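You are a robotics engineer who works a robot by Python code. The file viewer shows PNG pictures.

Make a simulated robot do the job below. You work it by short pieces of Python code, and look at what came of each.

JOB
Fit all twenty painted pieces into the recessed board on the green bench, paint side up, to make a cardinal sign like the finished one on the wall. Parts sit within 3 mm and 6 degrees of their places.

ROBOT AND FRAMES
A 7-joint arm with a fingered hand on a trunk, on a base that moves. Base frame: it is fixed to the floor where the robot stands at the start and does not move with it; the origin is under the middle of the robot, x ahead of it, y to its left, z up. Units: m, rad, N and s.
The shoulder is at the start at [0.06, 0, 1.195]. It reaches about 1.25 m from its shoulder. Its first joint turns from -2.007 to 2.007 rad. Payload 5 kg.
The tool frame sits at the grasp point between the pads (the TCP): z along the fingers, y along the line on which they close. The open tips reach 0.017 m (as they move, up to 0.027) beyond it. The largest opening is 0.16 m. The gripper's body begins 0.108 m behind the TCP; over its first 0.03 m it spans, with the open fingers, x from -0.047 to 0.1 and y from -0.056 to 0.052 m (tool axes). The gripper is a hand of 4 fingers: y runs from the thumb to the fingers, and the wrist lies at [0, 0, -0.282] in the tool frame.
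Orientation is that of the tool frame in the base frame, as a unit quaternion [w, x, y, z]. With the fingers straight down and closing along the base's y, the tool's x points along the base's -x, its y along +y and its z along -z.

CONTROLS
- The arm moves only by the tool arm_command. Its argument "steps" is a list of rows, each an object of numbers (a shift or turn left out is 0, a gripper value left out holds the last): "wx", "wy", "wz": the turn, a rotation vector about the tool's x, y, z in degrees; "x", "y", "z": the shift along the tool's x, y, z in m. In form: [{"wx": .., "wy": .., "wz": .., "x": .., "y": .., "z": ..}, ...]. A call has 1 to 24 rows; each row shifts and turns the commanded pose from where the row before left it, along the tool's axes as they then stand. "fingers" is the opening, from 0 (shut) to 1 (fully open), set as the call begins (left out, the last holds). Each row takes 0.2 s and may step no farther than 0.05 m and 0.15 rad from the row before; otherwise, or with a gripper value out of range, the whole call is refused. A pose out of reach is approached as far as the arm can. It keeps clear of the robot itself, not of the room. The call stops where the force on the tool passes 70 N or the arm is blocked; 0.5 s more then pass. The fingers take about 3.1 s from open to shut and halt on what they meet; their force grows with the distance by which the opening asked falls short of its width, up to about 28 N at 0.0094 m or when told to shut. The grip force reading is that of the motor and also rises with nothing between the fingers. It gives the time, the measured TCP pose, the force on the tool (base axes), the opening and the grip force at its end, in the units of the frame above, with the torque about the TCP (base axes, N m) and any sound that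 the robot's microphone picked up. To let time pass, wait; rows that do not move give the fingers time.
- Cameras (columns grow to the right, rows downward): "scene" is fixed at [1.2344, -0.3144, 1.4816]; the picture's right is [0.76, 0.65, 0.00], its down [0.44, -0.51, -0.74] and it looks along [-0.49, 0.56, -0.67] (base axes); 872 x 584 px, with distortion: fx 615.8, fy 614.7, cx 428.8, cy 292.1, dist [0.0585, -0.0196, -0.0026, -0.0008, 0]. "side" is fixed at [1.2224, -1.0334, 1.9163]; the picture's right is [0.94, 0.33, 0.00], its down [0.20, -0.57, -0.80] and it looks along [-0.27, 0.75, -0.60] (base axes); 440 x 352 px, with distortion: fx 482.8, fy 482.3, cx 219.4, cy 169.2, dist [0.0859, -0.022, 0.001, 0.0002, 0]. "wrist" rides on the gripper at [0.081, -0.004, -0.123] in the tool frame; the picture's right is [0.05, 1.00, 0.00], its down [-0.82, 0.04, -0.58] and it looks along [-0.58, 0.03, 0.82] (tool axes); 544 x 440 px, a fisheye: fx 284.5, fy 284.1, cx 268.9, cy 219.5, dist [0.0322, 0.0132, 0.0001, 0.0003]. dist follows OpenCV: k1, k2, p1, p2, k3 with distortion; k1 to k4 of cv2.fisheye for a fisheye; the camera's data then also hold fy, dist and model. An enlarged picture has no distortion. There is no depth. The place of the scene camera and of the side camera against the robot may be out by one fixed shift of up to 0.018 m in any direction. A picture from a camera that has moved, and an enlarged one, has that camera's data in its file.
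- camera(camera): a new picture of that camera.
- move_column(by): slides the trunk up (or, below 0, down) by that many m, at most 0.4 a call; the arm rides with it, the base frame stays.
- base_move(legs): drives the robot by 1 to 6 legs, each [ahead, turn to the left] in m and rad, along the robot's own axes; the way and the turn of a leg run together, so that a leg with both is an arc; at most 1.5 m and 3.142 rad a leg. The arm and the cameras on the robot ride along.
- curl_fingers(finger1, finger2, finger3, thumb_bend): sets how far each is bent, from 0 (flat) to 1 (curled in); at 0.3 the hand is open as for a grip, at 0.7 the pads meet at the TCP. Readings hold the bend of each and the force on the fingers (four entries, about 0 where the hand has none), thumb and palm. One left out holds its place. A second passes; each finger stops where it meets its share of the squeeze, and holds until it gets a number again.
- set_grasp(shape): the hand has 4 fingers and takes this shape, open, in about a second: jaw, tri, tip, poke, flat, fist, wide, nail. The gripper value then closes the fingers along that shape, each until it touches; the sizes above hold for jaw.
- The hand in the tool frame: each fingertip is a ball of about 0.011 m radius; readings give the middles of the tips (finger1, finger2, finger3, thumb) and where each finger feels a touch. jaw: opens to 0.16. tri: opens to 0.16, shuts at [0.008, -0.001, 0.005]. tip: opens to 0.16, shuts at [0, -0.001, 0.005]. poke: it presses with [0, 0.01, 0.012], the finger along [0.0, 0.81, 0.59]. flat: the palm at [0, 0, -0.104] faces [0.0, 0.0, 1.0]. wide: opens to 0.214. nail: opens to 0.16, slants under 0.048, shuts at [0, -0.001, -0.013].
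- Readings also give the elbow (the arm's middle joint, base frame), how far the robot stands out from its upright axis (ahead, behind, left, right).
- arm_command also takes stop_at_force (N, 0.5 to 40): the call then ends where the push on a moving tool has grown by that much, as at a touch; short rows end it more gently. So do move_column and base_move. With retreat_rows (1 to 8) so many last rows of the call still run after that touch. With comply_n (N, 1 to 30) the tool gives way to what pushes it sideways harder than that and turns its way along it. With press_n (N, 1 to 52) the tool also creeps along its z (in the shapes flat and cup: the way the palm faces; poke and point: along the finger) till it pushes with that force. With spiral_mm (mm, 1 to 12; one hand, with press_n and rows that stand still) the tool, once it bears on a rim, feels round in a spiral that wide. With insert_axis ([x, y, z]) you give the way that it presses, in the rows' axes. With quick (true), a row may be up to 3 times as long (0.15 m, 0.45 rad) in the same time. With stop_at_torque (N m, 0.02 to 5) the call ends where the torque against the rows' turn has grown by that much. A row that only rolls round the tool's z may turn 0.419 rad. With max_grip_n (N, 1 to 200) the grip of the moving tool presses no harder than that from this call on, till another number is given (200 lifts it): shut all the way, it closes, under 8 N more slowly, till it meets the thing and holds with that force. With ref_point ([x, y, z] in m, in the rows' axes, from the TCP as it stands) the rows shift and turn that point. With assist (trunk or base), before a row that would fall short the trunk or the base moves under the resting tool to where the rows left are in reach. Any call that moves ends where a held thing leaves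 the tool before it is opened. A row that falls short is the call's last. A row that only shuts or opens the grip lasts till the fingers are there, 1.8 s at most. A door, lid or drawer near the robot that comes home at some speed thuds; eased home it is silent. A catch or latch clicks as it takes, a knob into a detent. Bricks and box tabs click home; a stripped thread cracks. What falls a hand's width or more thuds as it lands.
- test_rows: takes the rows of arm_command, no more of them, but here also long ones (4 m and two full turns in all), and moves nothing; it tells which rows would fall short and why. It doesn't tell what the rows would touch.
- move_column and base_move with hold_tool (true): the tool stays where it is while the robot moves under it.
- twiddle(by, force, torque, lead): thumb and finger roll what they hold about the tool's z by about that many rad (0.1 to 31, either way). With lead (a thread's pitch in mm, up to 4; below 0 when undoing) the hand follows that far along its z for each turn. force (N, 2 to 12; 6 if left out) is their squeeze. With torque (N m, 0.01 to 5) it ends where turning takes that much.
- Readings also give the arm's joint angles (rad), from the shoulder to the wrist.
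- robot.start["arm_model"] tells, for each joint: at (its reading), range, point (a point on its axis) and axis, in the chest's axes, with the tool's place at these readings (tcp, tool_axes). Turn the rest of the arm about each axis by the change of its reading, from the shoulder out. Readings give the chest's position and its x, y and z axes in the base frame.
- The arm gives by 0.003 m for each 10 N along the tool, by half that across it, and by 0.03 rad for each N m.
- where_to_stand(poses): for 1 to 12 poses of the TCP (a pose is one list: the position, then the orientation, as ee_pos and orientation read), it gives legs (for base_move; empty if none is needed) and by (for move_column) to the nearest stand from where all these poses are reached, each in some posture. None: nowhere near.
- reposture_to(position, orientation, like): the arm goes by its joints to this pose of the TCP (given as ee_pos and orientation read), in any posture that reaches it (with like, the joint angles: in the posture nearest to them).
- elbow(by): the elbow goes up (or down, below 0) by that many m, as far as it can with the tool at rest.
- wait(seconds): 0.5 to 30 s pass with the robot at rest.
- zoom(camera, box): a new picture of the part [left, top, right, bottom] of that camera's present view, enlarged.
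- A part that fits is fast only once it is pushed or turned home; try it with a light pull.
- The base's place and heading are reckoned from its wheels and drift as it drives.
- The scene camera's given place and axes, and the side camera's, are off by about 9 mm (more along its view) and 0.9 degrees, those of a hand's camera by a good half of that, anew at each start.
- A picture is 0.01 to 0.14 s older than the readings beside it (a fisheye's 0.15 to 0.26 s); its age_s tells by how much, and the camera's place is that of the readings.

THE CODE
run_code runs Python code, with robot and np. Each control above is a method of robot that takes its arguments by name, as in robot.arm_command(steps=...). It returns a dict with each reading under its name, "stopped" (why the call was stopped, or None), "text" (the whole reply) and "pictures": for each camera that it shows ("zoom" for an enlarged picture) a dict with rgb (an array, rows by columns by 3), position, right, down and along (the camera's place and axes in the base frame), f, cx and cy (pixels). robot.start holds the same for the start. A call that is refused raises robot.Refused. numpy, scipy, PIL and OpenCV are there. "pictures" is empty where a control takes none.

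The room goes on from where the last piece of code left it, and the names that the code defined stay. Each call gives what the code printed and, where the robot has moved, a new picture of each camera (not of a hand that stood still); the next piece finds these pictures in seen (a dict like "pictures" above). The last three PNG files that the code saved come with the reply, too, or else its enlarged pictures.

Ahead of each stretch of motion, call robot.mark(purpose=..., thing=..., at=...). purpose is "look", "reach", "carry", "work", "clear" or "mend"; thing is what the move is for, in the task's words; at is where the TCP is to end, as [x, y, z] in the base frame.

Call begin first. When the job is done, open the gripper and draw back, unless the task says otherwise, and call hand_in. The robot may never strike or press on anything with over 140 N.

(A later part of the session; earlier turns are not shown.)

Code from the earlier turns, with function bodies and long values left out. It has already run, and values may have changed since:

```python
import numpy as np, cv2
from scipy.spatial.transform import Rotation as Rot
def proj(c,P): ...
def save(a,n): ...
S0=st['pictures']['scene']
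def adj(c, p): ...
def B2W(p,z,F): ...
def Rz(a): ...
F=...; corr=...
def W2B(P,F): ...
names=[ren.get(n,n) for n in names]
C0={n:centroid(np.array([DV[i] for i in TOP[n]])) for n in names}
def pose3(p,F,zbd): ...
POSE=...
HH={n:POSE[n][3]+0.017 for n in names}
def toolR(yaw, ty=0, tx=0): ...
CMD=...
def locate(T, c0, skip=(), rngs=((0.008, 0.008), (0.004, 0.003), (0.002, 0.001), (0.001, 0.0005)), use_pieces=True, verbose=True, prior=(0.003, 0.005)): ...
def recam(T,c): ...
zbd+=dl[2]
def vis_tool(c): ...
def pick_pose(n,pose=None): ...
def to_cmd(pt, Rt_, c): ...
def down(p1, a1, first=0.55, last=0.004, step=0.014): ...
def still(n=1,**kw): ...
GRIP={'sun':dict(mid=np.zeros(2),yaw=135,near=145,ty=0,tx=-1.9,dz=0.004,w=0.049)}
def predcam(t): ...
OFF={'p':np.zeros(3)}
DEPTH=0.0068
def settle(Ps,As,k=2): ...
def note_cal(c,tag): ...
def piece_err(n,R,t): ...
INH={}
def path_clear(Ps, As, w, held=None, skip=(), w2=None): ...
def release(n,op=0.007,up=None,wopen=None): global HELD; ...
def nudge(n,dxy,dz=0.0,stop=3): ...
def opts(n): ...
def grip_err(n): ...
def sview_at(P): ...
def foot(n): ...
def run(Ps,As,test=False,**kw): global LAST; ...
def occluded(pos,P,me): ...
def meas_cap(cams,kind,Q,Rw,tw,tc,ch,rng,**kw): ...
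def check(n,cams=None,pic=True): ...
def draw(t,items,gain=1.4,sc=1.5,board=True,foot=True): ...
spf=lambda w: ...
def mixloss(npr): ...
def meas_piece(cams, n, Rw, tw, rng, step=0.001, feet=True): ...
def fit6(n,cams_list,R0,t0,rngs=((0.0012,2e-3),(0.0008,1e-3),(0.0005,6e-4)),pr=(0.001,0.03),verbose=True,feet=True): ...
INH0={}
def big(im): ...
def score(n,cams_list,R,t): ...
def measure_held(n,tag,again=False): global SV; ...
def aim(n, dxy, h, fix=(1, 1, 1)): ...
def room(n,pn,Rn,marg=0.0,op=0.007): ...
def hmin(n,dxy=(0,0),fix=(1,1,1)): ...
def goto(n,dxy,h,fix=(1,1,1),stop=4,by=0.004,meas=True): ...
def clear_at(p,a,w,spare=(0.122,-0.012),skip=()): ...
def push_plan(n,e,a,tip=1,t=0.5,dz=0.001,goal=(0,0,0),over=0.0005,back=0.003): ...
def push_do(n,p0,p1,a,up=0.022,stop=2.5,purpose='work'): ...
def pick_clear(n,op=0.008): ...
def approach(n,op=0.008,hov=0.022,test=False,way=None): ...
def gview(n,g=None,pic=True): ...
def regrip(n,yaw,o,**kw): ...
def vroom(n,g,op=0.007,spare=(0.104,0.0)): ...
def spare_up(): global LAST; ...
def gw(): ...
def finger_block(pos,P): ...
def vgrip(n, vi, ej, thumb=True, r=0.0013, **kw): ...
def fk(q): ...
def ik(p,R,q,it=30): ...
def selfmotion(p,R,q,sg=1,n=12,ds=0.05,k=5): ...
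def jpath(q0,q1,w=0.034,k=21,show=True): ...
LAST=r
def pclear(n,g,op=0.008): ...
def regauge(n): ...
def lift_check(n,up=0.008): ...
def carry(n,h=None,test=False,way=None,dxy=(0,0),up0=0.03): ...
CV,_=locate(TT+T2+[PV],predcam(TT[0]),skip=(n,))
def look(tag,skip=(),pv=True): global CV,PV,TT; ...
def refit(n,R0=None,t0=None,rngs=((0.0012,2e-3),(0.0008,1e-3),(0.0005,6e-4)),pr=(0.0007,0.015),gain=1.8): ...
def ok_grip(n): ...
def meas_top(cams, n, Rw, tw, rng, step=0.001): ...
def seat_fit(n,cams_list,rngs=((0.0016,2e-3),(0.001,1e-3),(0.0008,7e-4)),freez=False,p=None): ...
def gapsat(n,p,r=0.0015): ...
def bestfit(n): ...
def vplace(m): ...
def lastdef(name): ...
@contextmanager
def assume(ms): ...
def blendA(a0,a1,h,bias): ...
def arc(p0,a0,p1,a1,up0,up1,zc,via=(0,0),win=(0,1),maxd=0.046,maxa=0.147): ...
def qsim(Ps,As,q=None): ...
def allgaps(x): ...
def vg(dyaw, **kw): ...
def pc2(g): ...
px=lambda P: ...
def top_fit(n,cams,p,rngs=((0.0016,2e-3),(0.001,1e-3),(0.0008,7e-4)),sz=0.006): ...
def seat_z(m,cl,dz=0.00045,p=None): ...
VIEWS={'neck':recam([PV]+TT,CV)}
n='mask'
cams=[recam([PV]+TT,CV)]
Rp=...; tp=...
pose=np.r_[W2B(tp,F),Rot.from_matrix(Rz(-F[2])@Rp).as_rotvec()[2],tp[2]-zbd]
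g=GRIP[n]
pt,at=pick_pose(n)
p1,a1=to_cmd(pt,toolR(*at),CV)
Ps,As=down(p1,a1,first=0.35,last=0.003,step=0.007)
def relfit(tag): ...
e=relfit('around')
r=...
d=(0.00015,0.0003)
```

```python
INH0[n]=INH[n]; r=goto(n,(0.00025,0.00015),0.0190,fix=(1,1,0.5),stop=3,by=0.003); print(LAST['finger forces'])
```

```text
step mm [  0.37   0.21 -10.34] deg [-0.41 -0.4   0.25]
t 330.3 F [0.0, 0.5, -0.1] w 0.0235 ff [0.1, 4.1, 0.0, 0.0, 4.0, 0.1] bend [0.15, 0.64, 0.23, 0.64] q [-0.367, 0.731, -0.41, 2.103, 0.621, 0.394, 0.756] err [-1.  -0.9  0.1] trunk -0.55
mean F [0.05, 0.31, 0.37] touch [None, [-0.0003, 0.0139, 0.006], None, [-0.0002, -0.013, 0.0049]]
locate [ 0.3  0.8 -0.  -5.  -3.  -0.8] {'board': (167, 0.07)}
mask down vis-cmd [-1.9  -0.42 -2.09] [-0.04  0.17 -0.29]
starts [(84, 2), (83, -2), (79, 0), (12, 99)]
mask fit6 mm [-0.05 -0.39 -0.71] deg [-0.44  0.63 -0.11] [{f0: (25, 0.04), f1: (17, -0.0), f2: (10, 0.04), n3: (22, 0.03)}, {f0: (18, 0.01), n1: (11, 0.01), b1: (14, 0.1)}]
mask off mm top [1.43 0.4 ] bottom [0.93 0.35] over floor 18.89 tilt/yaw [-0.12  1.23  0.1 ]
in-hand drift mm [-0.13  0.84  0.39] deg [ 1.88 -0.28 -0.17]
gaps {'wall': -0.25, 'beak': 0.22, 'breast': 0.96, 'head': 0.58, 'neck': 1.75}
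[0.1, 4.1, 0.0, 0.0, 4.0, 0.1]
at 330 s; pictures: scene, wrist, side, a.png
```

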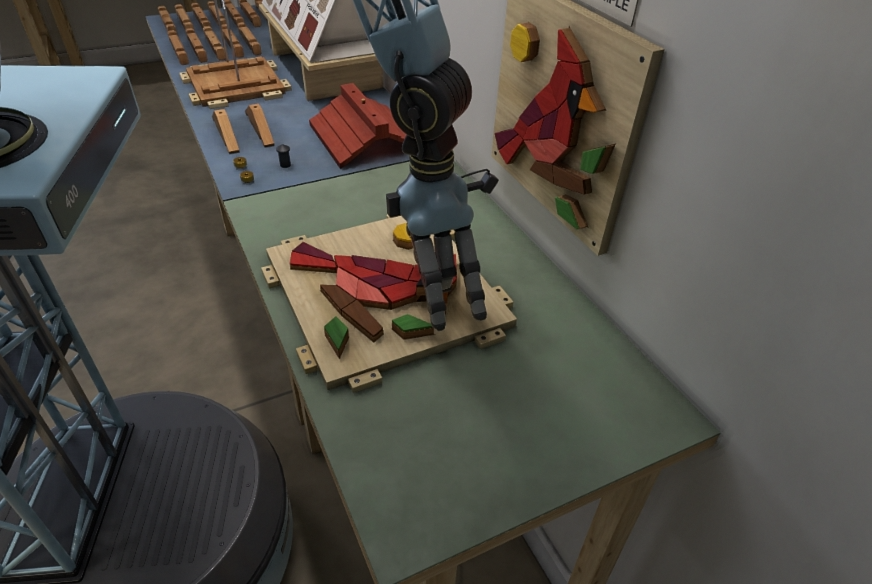

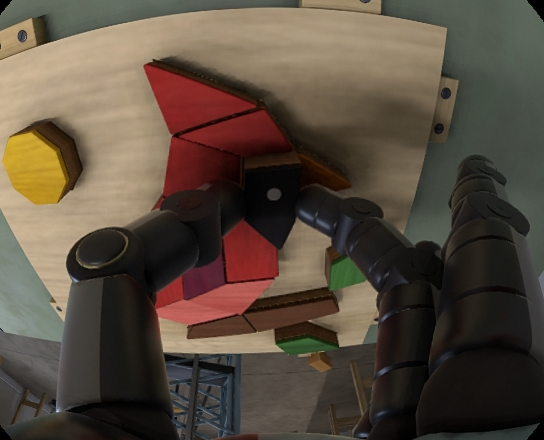

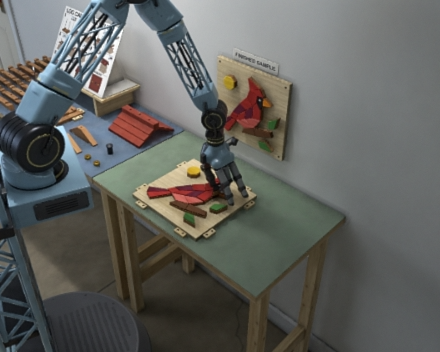

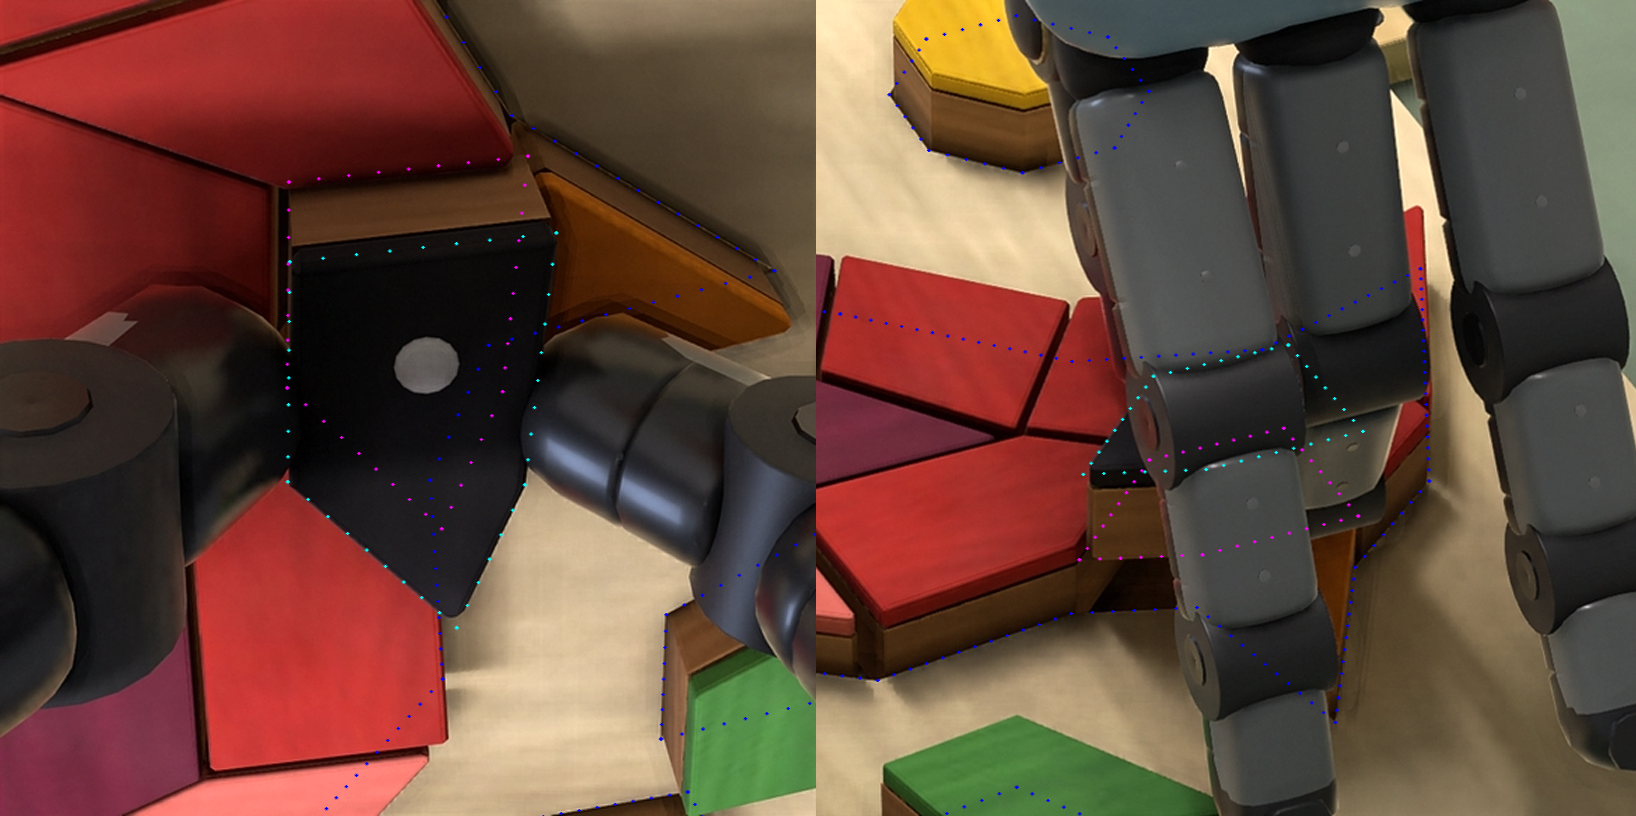

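```python
r=nudge(n,np.array([-0.0001,0.0003]),dz=0,stop=4); print(LAST['finger forces'])
```

```text
nudge mm [-1.03 -0.05]
t 331.3 F [-0.4, 0.4, -0.1] w 0.0236 ff [0.0, 4.5, 0.0, 0.0, 4.3, 0.0] bend [0.15, 0.64, 0.23, 0.64] q [-0.368, 0.731, -0.41, 2.105, 0.621, 0.393, 0.757] err [-0.2 -1.  -0.8] trunk -0.55
mean F [0.12, -0.22, -0.44]
locate [-0.8  0.4 -0.4 -4.8 -3.4 -1.1] {'board': (166, 0.06)}
mask home vis-cmd [-2.36 -0.53 -2.2 ] [-0.06  0.15 -0.3 ]
starts [(77, 0), (76, 2), (75, -2), (74, 99)]
mask fit6 mm [-0.05 -0.25 -0.48] deg [-0.37  0.09 -0.05] [{f0: (25, 0.06), f1: (17, 0.0), f2: (11, 0.02), n3: (22, 0.02)}, {f0: (18, -0.04), n1: (11, -0.0), b1: (14, 0.11)}]
mask off mm top [ 0.1  -0.05] bottom [-0.58 -0.17] over floor 18.56 tilt/yaw [-0.29  1.65  0.02]
in-hand drift mm [-0.11  0.07  0.22] deg [ 0.42 -0.22  0.05]
gaps {'wall': 1.01, 'beak': 1.65, 'breast': -0.51, 'head': 0.97, 'neck': 0.32}
[0.0, 4.5, 0.0, 0.0, 4.3, 0.0]
at 331 s; pictures: scene, wrist, side, a.png
```

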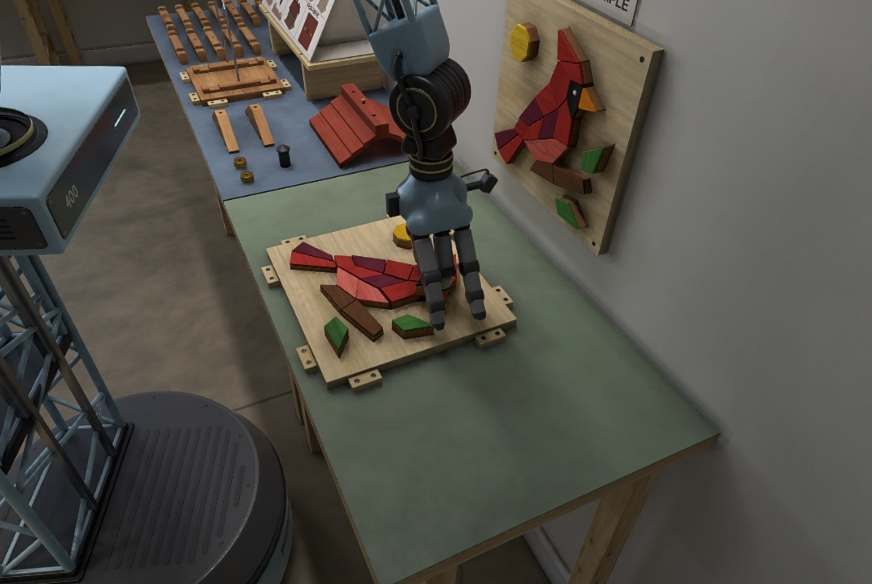

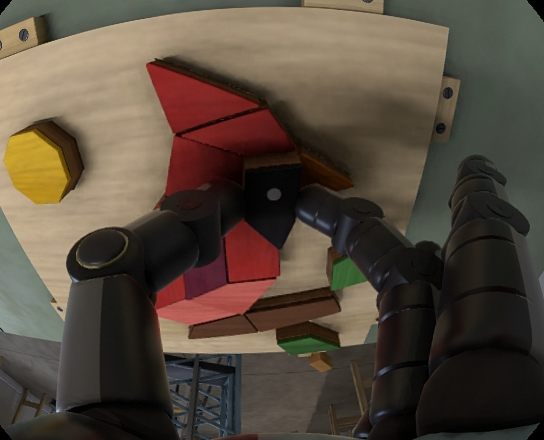

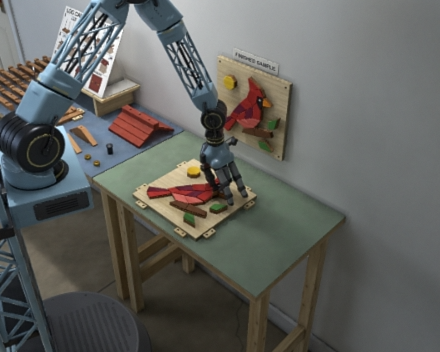

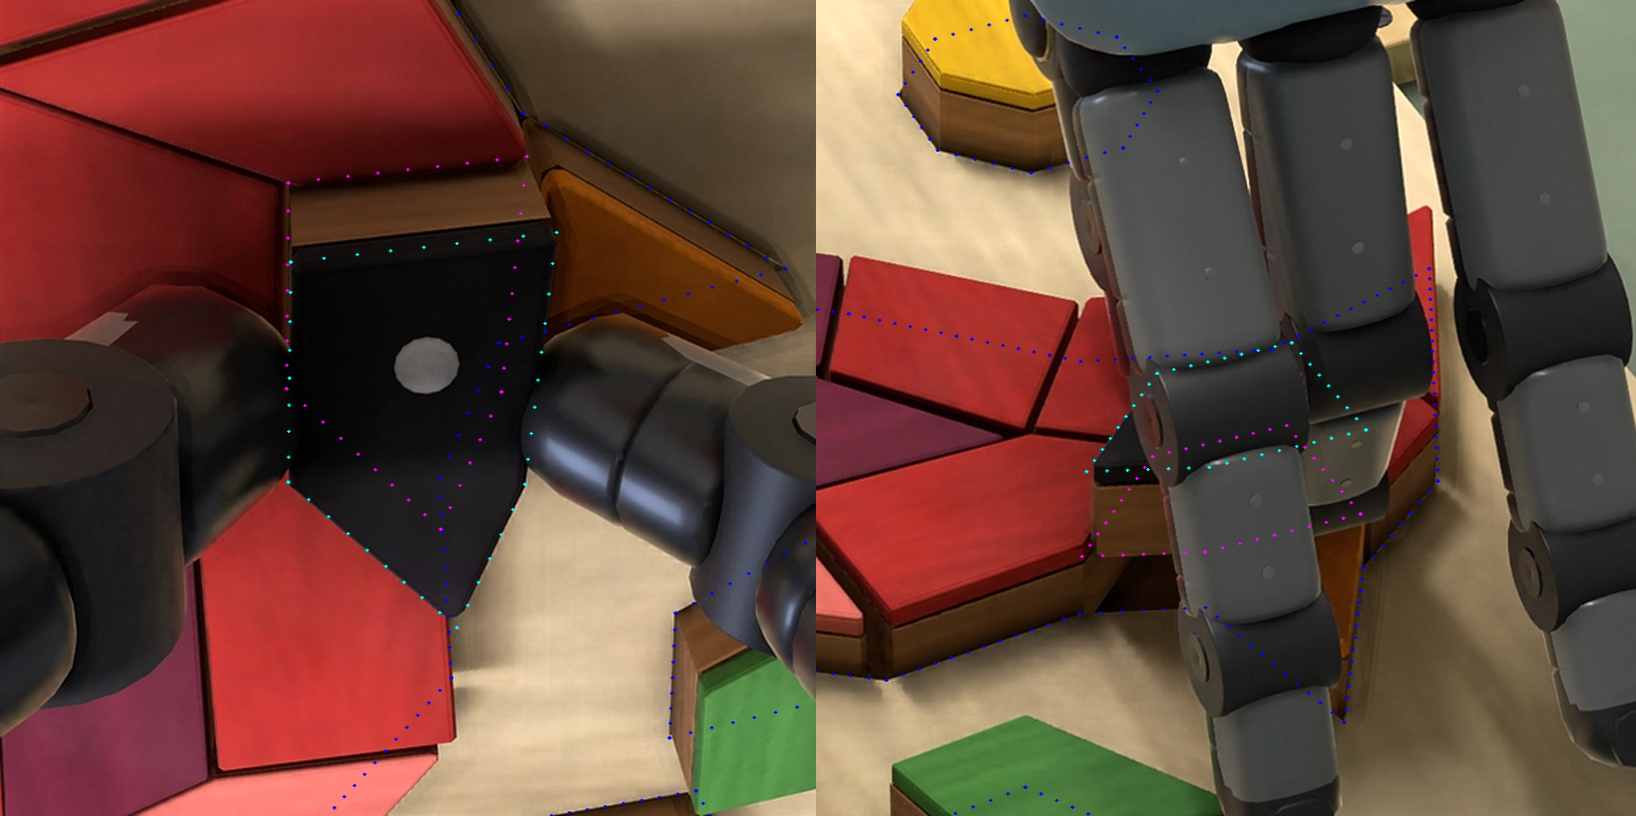

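```python
release(n,op=0.007); SV=sview_at(pose3(POSE[n],F,zbd)[1]); cl=[recam([PV]+TT,CV),[SV]]; VIEWS['mask']=cl[0]
for m in ('mask','neck','head','breast','beak'): q=seat_fit(m,cl,freez=(m==n))
```

```text
t 333.4 F [0.5, 0.3, -1.0] w 0.0342 ff [0.1, 0.0, 0.0, 0.0, 0.1, 0.1] bend [0.03, 0.61, 0.02, 0.61] q [-0.379, 0.717, -0.422, 2.107, 0.613, 0.408, 0.766] err [-0.9 -0.1 -2. ] trunk -0.55
locate [-0.1  0.8 -0.1 -4.5 -3.3 -1.1] {'board': (188, 0.09)}
mask up vis-cmd [-2.12 -0.25 -2.09] [-0.06  0.14 -0.29]
mask fit6 mm [-0.    0.59  0.62] deg [ 0.43 -0.12 -0.5 ] [{f1: (17, 0.0), f2: (26, 0.01), f4: (22, 0.32)}, {n1: (16, 0.01)}]
mask off mm top [-0.24  0.54] bottom [-0.27  0.72] over floor 0.62 tilt/yaw [ 0.44  0.06 -0.5 ]
mask seated at [-0.08  0.73] -0.39
mask at [-0.24  1.19] -0.66 z 1.74 [{0: (24, 0.02), 1: (17, -0.0), 2: (25, 0.02), 4: (21, 0.02)}, {0: (24, -0.04)}]
neck at [-0.43  0.87] -0.01 z 0.0 [{1: (6, 0.24), 2: (21, 0.31), 4: (31, 0.03)}, {0: (34, 0.01)}]
head at [ 0.8  -0.37] -0.04 z 0.0 [{0: (21, 0.01), 1: (21, 0.01), 3: (30, 0.0)}, {2: (6, 0.29)}]
breast at [-0.24  0.39] 0.5 z 0.01 [{0: (41, 0.01), 1: (31, 0.02), 2: (33, 0.23)}, {0: (41, 0.08), 4: (18, 0.15)}]
beak at [0.42 0.07] 0.37 z 0.0 [{0: (15, -0.0)}, {}]
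at 333 s; pictures: scene, wrist, side, a.png
```

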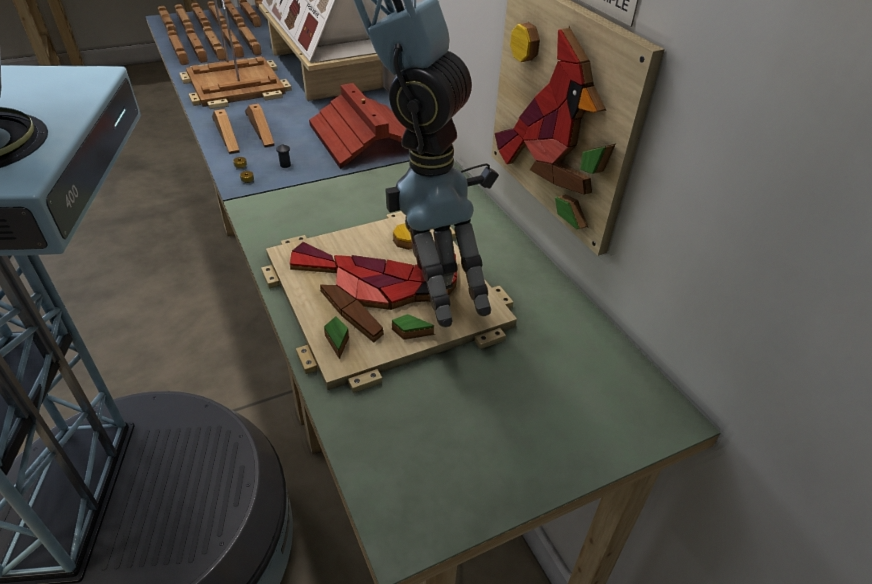

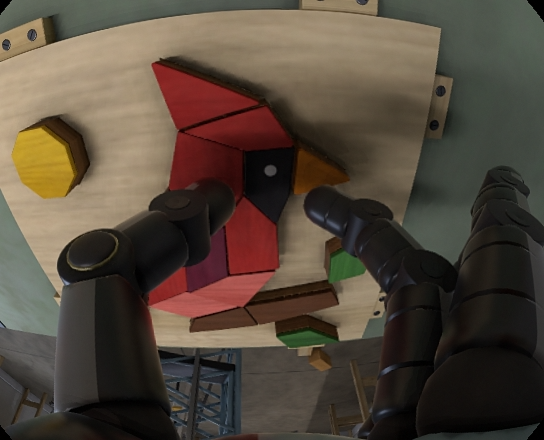

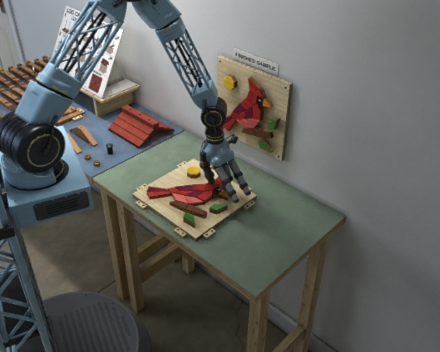

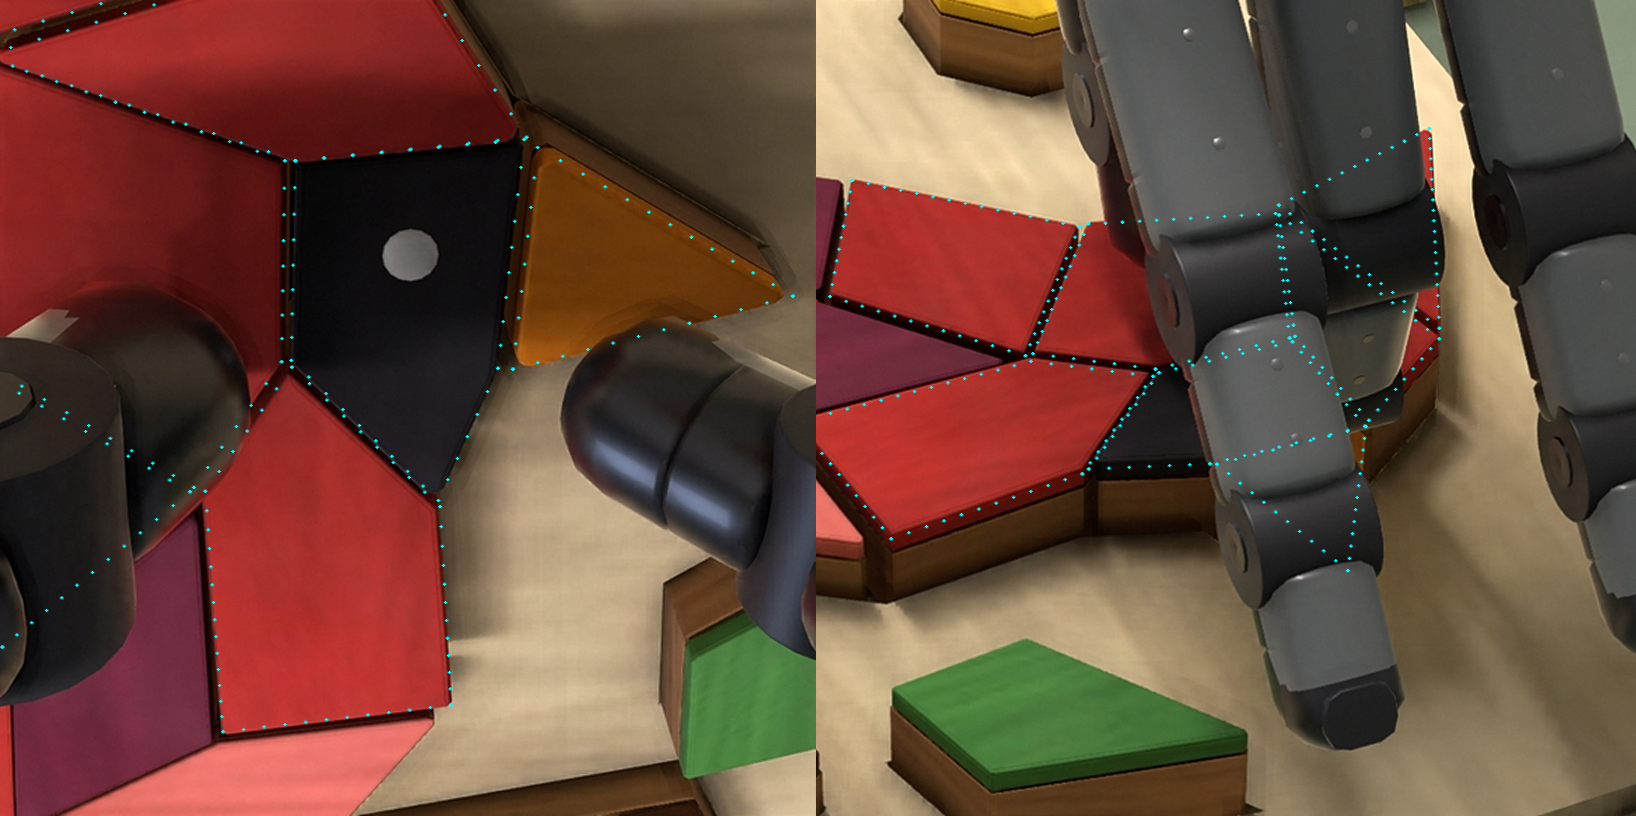

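```python
for m in ('wingR','belly1','belly2','wingP2','wingP1','rump'):
    S_=sview_at(pose3(POSE[m],F,zbd)[1])
    q=seat_z(m,[VIEWS['neck'],VIEWS['mask'],[S_]]); q2=seat_fit(m,[VIEWS['neck'],VIEWS['mask'],[S_]],freez=True,p=q)
S_=sview_at(pose3(POSE['wingR'],F,zbd)[1]); save(draw(S_,[(m,*pose3(np.r_[C0[m],0,HH[m]-DEPTH+0.0004],F,zbd)) for m in ('wingR','belly1','belly2','wingP2','wingP1','rump')],sc=1.6,foot=False,gain=1.2),'a.png')
```

```text
wingR at [0.53 1.66] -0.27 z 0.0 [{}, {1: (38, 0.03)}, {0: (17, -0.01), 3: (43, 0.02)}]
wingR at [0.61 1.73] -0.47 z 0.53 [{}, {1: (38, 0.01)}, {0: (18, 0.07), 3: (43, 0.0)}]
belly1 at [-0.7  -1.62] 0.12 z -0.01 [{0: (20, -0.06), 1: (45, -0.02)}, {0: (17, -0.1), 1: (37, 0.0)}, {0: (40, 0.02), 2: (31, -0.0), 3: (34, -0.02)}]
belly1 at [-0.67 -1.62] 0.12 z 0.38 [{0: (20, -0.02), 1: (45, -0.0)}, {0: (16, -0.06), 1: (37, 0.01)}, {0: (40, 0.03), 2: (31, 0.01), 3: (34, 0.01)}]
belly2 at [-1.57  0.08] -1.19 z -0.0 [{1: (33, -0.0)}, {0: (35, -0.01), 1: (7, -0.02)}, {0: (35, -0.04), 2: (19, -0.03), 3: (40, -0.0)}]
belly2 at [-1.57  0.08] -1.19 z 0.45 [{1: (33, 0.0)}, {0: (35, -0.01), 1: (7, -0.02)}, {0: (35, -0.04), 2: (19, -0.03), 3: (40, 0.0)}]
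wingP2 at [-0.15 -2.02] -0.8 z 0.01 [{1: (4, -0.24), 2: (12, -0.04)}, {0: (25, 0.05), 1: (33, 0.12), 2: (40, 0.03)}, {0: (33, -0.03), 3: (35, 0.18)}]
wingP2 at [-0.08 -1.8 ] -0.72 z 0.75 [{1: (5, -0.33), 2: (12, -0.08)}, {0: (25, 0.05), 1: (33, 0.06), 2: (40, 0.02)}, {0: (33, -0.12), 3: (35, 0.04)}]
wingP1 at [-0.53 -0.01] 0.07 z -0.0 [{0: (10, 0.06), 3: (28, 0.03)}, {}, {2: (29, 0.01), 3: (53, -0.02)}]
wingP1 at [-1.35  0.32] 0.05 z -0.32 [{0: (11, 0.51), 3: (29, 0.01)}, {}, {2: (29, 0.01), 3: (53, -0.01)}]
rump at [-0.21  0.67] 0.35 z -0.0 [{3: (21, 0.07)}, {}, {2: (23, -0.0), 3: (23, -0.08)}]
rump at [-0.37  0.72] 0.78 z 0.12 [{3: (21, 0.01)}, {}, {2: (23, -0.0), 3: (23, -0.0)}]
at 333 s; pictures: a.png
```

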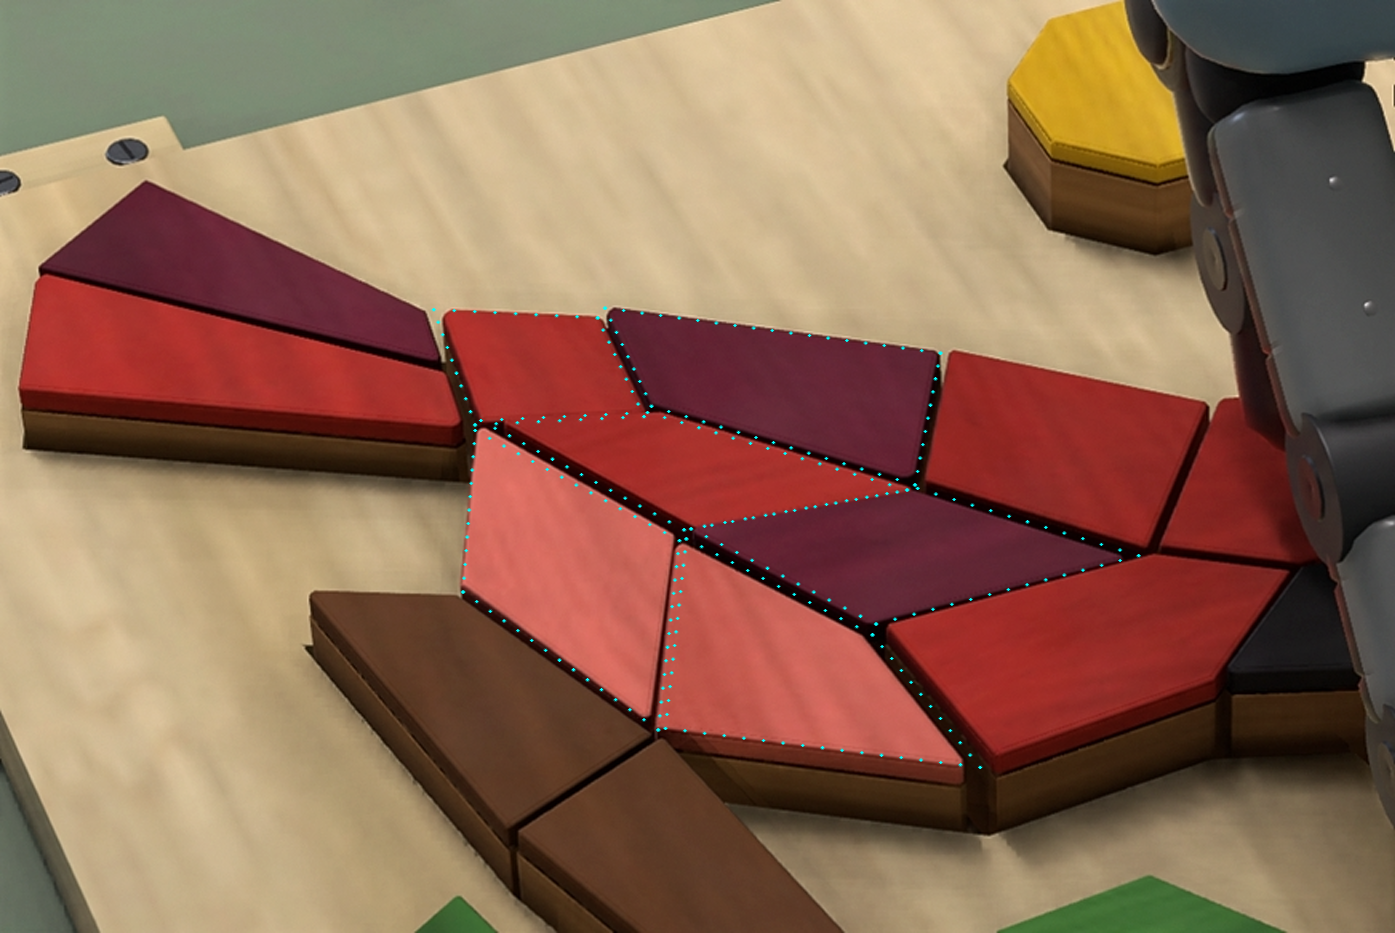

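```python
p1=B2W(np.array([-0.005,0.0]),zbd+0.17,F); a1=np.array([-4.,-14.,0.]); p0=CMD['p']; s=np.array([0.06,0.17,0.32,0.5,0.68,0.83,0.94,1.0])[:,None]
Ps=p0+np.c_[s**2*(3-2*s)*(p1-p0)[:2],s*(p1-p0)[2]]; As=CMD['a']+s**2*(3-2*s)*(a1-CMD['a']); print(np.round(path_clear(Ps,As,0.06),4))
if run(Ps,As,test=True):
    robot.mark(purpose='clear',thing='cardinal sign',at=[round(float(v),4) for v in p1]); r=run(*settle(Ps,As,4),fingers=0.9)
```

```text
[0.0236 0.0972 0.0972]
8 every row is in reach

t 336.0 F [0.4, -0.2, -0.5] w 0.1439 ff [0.0, 0.1, 0.0, 0.1, 0.1, 0.0] bend [0.01, 0.34, 0.02, 0.34] q [-0.36, 0.311, -0.333, 2.423, 0.679, 0.241, 0.693] err [ 0.7 -0.8 -2.2] trunk -0.55
at 336 s; pictures: scene, wrist, side
```

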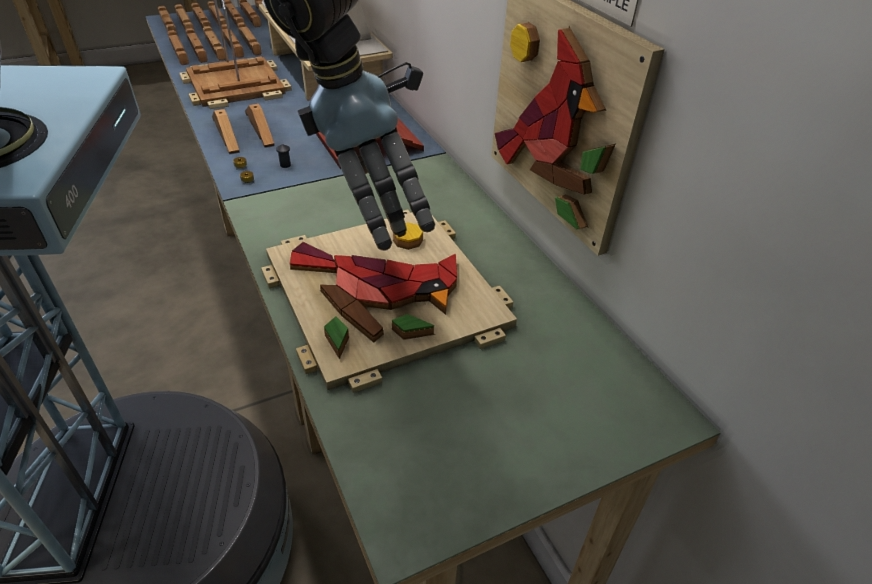

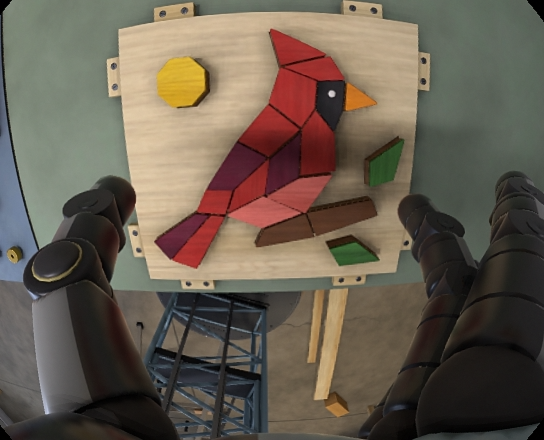

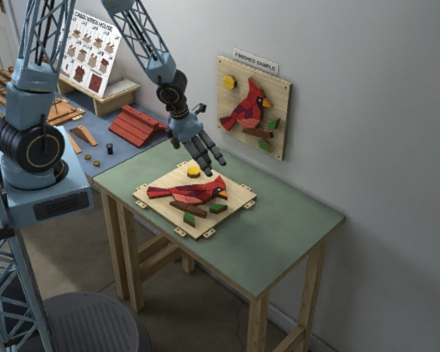

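```python
T3=[robot.zoom(camera='wrist',box=[x0,y0,x0+130,y0+105])['pictures']['zoom'] for x0 in (100,200,305) for y0 in (5,95,185)]
CV,_=locate(T3,predcam(T3[0]),skip=()); note_cal(CV,'final'); W=recam(T3,CV)
import io,contextlib
rows=[]
for m in names:
    S_=sview_at(pose3(POSE[m],F,zbd)[1])
    with contextlib.redirect_stdout(io.StringIO()) as f:
        q=seat_z(m,[W,[S_]]); HH[m]+=0.00045; q2=seat_fit(m,[W,[S_]],freez=True,p=q); HH[m]-=0.00045
    e=(q[:2]-C0[m])*1000; e2=(q2[:2]-C0[m])*1000; POSE[m]=q
    print('%-8s off %5.2f %5.2f |%4.2f| yaw %5.2f   free z: |%4.2f| dz %5.2f'%(m,*e,np.hypot(*e),np.degrees(q[2]),np.hypot(*e2),(q2[3]-HH[m]+DEPTH)*1000), f.getvalue().split('\n')[0].split('z ')[-1][4:110])
big=robot.zoom(camera='wrist',box=[110,5,440,285])['pictures']['zoom']; b=recam([big],CV)[0]
save(draw(b,[(m,*pose3(np.r_[C0[m],0,HH[m]-DEPTH+0.0004],F,zbd)) for m in names],sc=2.2,foot=False,gain=1.15),'a.png')
z1=robot.zoom(camera='scene',box=[270,200,520,375])['pictures']['zoom']['rgb']; z2=robot.zoom(camera='scene',box=[400,10,760,250])['pictures']['zoom']['rgb']; save(z1,'s.png'); save(z2,'g.png')
```

```text
locate [ 0.2  0.  -1.2 -8.2 -2.  -2.2] {'board': (315, 0.09)}
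final vis-cmd [-1.75 -1.27 -2.96] [-0.13  0.36 -0.32]
branchR  off -0.33  0.06 |0.33| yaw -0.09   free z: |0.39| dz  0.82  [{0: (68, 0.04), 1: (15, 0.49), 3: (25, 0.07)}, {2: (68, 0.16), 3: (25, -0.03)}]
belly2   off -1.42  0.08 |1.42| yaw -1.31   free z: |1.40| dz  0.49 [{0: (35, -0.03), 1: (42, 0.01)}, {0: (35, 0.01), 2: (18, -0.04), 3: (40, 0.01)}]
branchL  off -0.00 -0.46 |0.46| yaw -0.07   free z: |0.39| dz  0.66  [{0: (63, 0.02), 1: (25, 0.02)}, {2: (43, 0.1), 3: (19, 0.0)}]
breast   off  0.13  0.66 |0.67| yaw  0.50   free z: |0.67| dz  0.60  [{1: (31, 0.04), 2: (33, 0.02), 3: (25, 0.03)}, {0: (41, 0.04), 4: (18, 0.04)}]
leafD    off  0.02 -0.30 |0.30| yaw  0.40   free z: |0.26| dz  0.56 [{0: (46, 0.02), 3: (21, 0.02)}, {2: (26, 0.05), 3: (21, -0.08)}]
crest    off -0.37  0.45 |0.59| yaw  0.03   free z: |0.68| dz  0.25  [{1: (55, -0.03), 2: (33, 0.04)}, {1: (55, 0.03), 2: (33, -0.04)}]
leafU    off -0.31  0.11 |0.33| yaw  0.05   free z: |0.39| dz  0.67  [{1: (22, 0.04), 2: (41, 0.02)}, {0: (21, 0.06), 3: (41, 0.1)}]
wingR    off  0.92  1.77 |1.99| yaw -0.58   free z: |2.01| dz  0.69  [{0: (22, 0.03), 1: (40, 0.02), 2: (32, 0.02)}, {0: (15, 0.05), 3: (43, 0.08)}]
neck     off -0.18  0.95 |0.97| yaw  0.18   free z: |0.96| dz  0.51 [{0: (34, -0.0), 1: (18, 0.06), 2: (21, 0.08), 3: (31, 0.02), 4: (31, 0.17)}, {0: (34, 0.06), 3: (31, 0.02
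sun      off -0.25  0.31 |0.40| yaw  0.11   free z: |0.46| dz  0.32  [{0: (14, 0.1), 1: (15, 0.02), 2: (14, -0.05), 5: (14, 0.03), 6: (14, -0.04), 7: (15, -0.07)}, {7: (15, -
wingP1   off -0.84 -0.29 |0.89| yaw  0.43   free z: |1.41| dz  0.16  [{0: (22, 0.09), 1: (44, 0.04), 3: (53, 0.21)}, {2: (29, 0.14), 3: (53, -0.04)}]
belly1   off -0.60 -1.71 |1.81| yaw  0.03   free z: |1.80| dz  0.55  [{0: (40, 0.01), 1: (45, 0.01)}, {0: (40, 0.01), 2: (31, 0.04), 3: (34, 0.02)}]
mask     off -0.49  0.78 |0.92| yaw -0.67   free z: |1.75| dz  1.45 [{1: (17, 0.33), 2: (25, -0.01), 3: (21, -0.01)}, {0: (24, 0.04), 3: (21, 0.12), 4: (21, -0.04)}]
tailR    off -0.60  0.15 |0.61| yaw -1.04   free z: |0.63| dz  0.35 1 [{0: (27, -0.04), 1: (71, 0.02), 3: (72, 0.02)}, {0: (27, 0.1), 2: (10, 0.01), 3: (72, -0.03)}]
head     off  0.43  0.01 |0.43| yaw -0.25   free z: |0.42| dz  0.52 [{0: (21, 0.04), 1: (21, 0.0), 2: (41, 0.01)}, {2: (41, 0.01), 3: (30, -0.0)}]
back     off -0.30  0.35 |0.47| yaw -0.03   free z: |0.48| dz  0.22 1 [{0: (30, 0.09), 1: (35, -0.05), 2: (34, 0.05), 3: (41, 0.04)}, {0: (30, 0.01), 3: (41, -0.08)}]
wingP2   off -0.23 -1.32 |1.34| yaw -0.77   free z: |1.34| dz  0.33 1 [{0: (33, 0.06), 1: (33, 0.01), 2: (40, 0.01)}, {0: (33, -0.07), 3: (35, -0.01)}]
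rump     off -0.02  0.83 |0.83| yaw -0.35   free z: |0.81| dz  0.30  [{0: (27, 0.0), 1: (23, 0.03), 3: (23, 0.16)}, {0: (27, -0.03), 2: (21, -0.06), 3: (23, -0.07)}]
tailP    off -0.31  0.17 |0.36| yaw -0.28   free z: |0.45| dz  0.15 1 [{0: (24, 0.01), 1: (71, -0.02)}, {0: (24, -0.03), 2: (10, 0.08), 3: (59, -0.11)}]
beak     off  0.49  0.22 |0.54| yaw  0.30   free z: |0.54| dz  0.06 1 [{0: (30, -0.02), 1: (33, -0.08)}, {1: (33, 0.05), 2: (24, -0.11)}]
at 336 s; pictures: a.png, s.png, g.png
```

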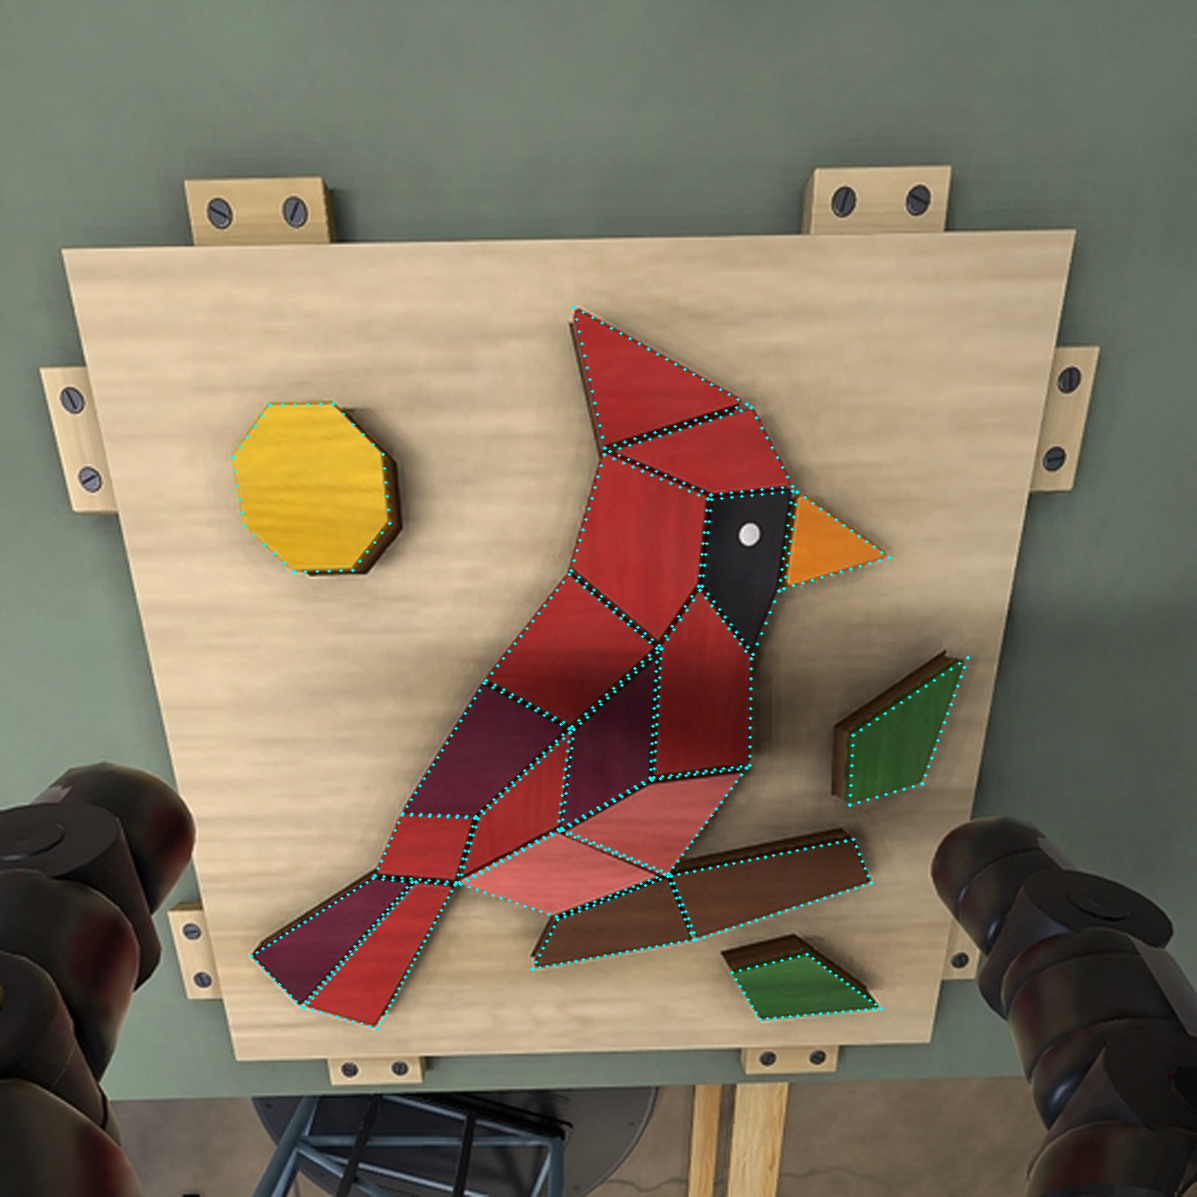

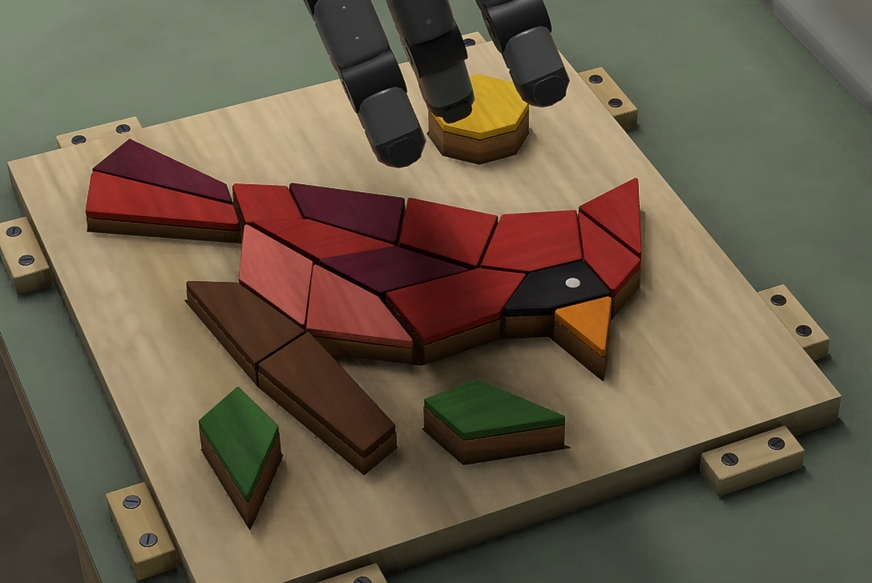

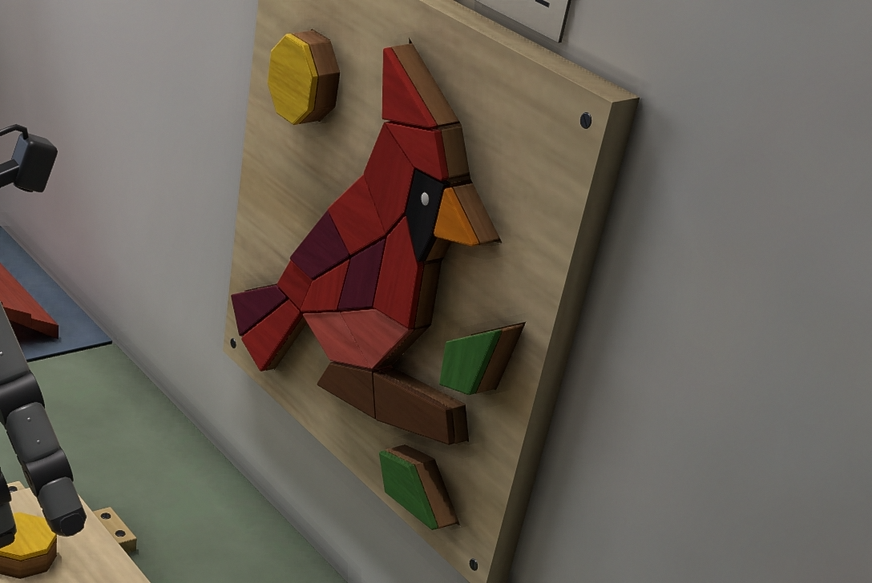

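```python
for m in names:
    R0,t0=pose3(POSE[m]+[0,0,0,0.0004],F,zbd); S_=sview_at(t0)
    Rp,tp=fit6(m,[W,[S_]],R0,t0,rngs=((0.0012,1e-3),(0.0007,5e-4),(0.0005,4e-4)),pr=(0.002,0.03),verbose=False); piece_err(m,Rp,tp)
t0=pose3(POSE['mask'],F,zbd)[1]; u,v=proj(adj(S0,corr['S']),t0); z=robot.zoom(camera='scene',box=[int(u-45),int(v-25),int(u+45),int(v+35)])['pictures']['zoom']; save(np.clip(z['rgb']*1.6,0,255),'a.png')
```

```text
branchR off mm top [-0.26  0.34] bottom [-0.12  0.11] over floor 0.65 tilt/yaw [-0.64 -0.4  -0.07]
belly2 off mm top [-1.48  0.07] bottom [-1.54  0.11] over floor 0.39 tilt/yaw [ 0.09  0.19 -1.19]
branchL off mm top [-0.74 -1.01] bottom [-0.96  0.06] over floor 0.28 tilt/yaw [ 3.04  0.61 -0.16]
breast off mm top [0.03 0.81] bottom [0.19 0.64] over floor 0.57 tilt/yaw [-0.43 -0.39  0.7 ]
leafD off mm top [ 0.34 -0.22] bottom [ 0.29 -0.32] over floor 0.42 tilt/yaw [-0.22  0.13  0.59]
crest off mm top [-1.07  0.93] bottom [-0.3   1.32] over floor 0.24 tilt/yaw [ 0.9  -1.75 -0.13]
leafU off mm top [-0.45  0.3 ] bottom [-0.38  0.27] over floor 0.47 tilt/yaw [-0.06 -0.16 -0.03]
wingR off mm top [1.35 1.83] bottom [1.55 2.09] over floor 0.82 tilt/yaw [ 0.7  -0.53 -1.17]
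neck off mm top [-0.21  0.87] bottom [-0.27  0.9 ] over floor 0.17 tilt/yaw [0.06 0.14 0.14]
sun off mm top [-0.23  0.46] bottom [-0.17  0.3 ] over floor 0.33 tilt/yaw [-0.34 -0.14  0.08]
wingP1 off mm top [-1.35 -0.51] bottom [-1.21 -0.59] over floor 0.09 tilt/yaw [-0.2  -0.37  0.05]
belly1 off mm top [-0.49 -1.66] bottom [-0.72 -1.41] over floor 0.2 tilt/yaw [0.68 0.63 0.  ]
mask off mm top [-0.53  0.47] bottom [-1.33  0.86] over floor 0.94 tilt/yaw [0.95 1.97 0.18]
tailR off mm top [-0.78  0.03] bottom [-1.07  0.27] over floor 0.03 tilt/yaw [ 0.72  0.89 -1.09]
head off mm top [ 0.66 -0.07] bottom [0.43 0.34] over floor 0.38 tilt/yaw [ 0.94  0.55 -0.01]
back off mm top [-0.53  0.44] bottom [-0.48  0.45] over floor -0.05 tilt/yaw [ 0.05 -0.14 -0.16]
wingP2 off mm top [-0.48 -1.82] bottom [-0.52 -1.29] over floor 0.19 tilt/yaw [ 1.36  0.13 -1.24]
rump off mm top [0.02 1.29] bottom [0.85 0.58] over floor 0.85 tilt/yaw [-2.11 -2.42  0.57]
tailP off mm top [-0.18  0.09] bottom [-0.16 -0.14] over floor 0.29 tilt/yaw [-0.68 -0.06  0.18]
beak off mm top [0.23 0.31] bottom [0.23 0.15] over floor -0.13 tilt/yaw [-0.38  0.    0.24]
at 336 s; pictures: a.png
```

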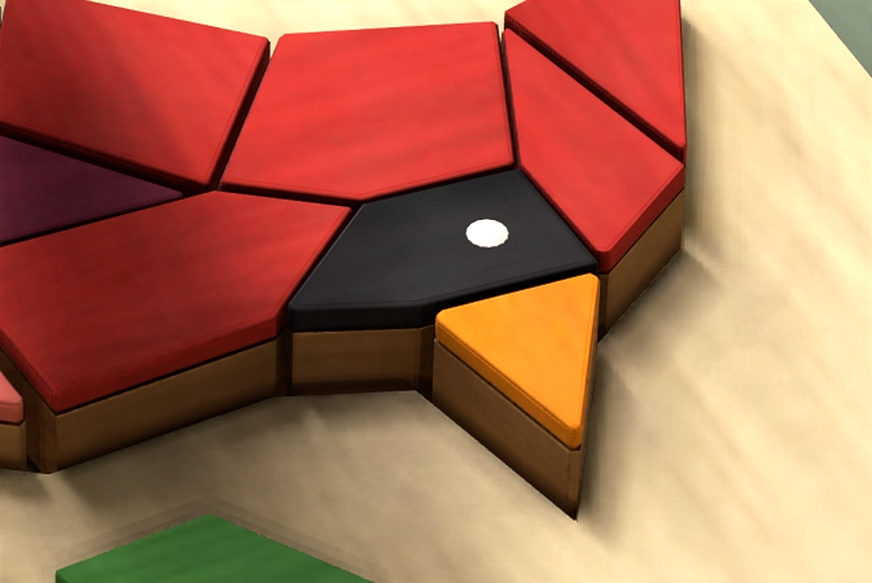

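Request:
hand_in()

```text
Handed in.
```

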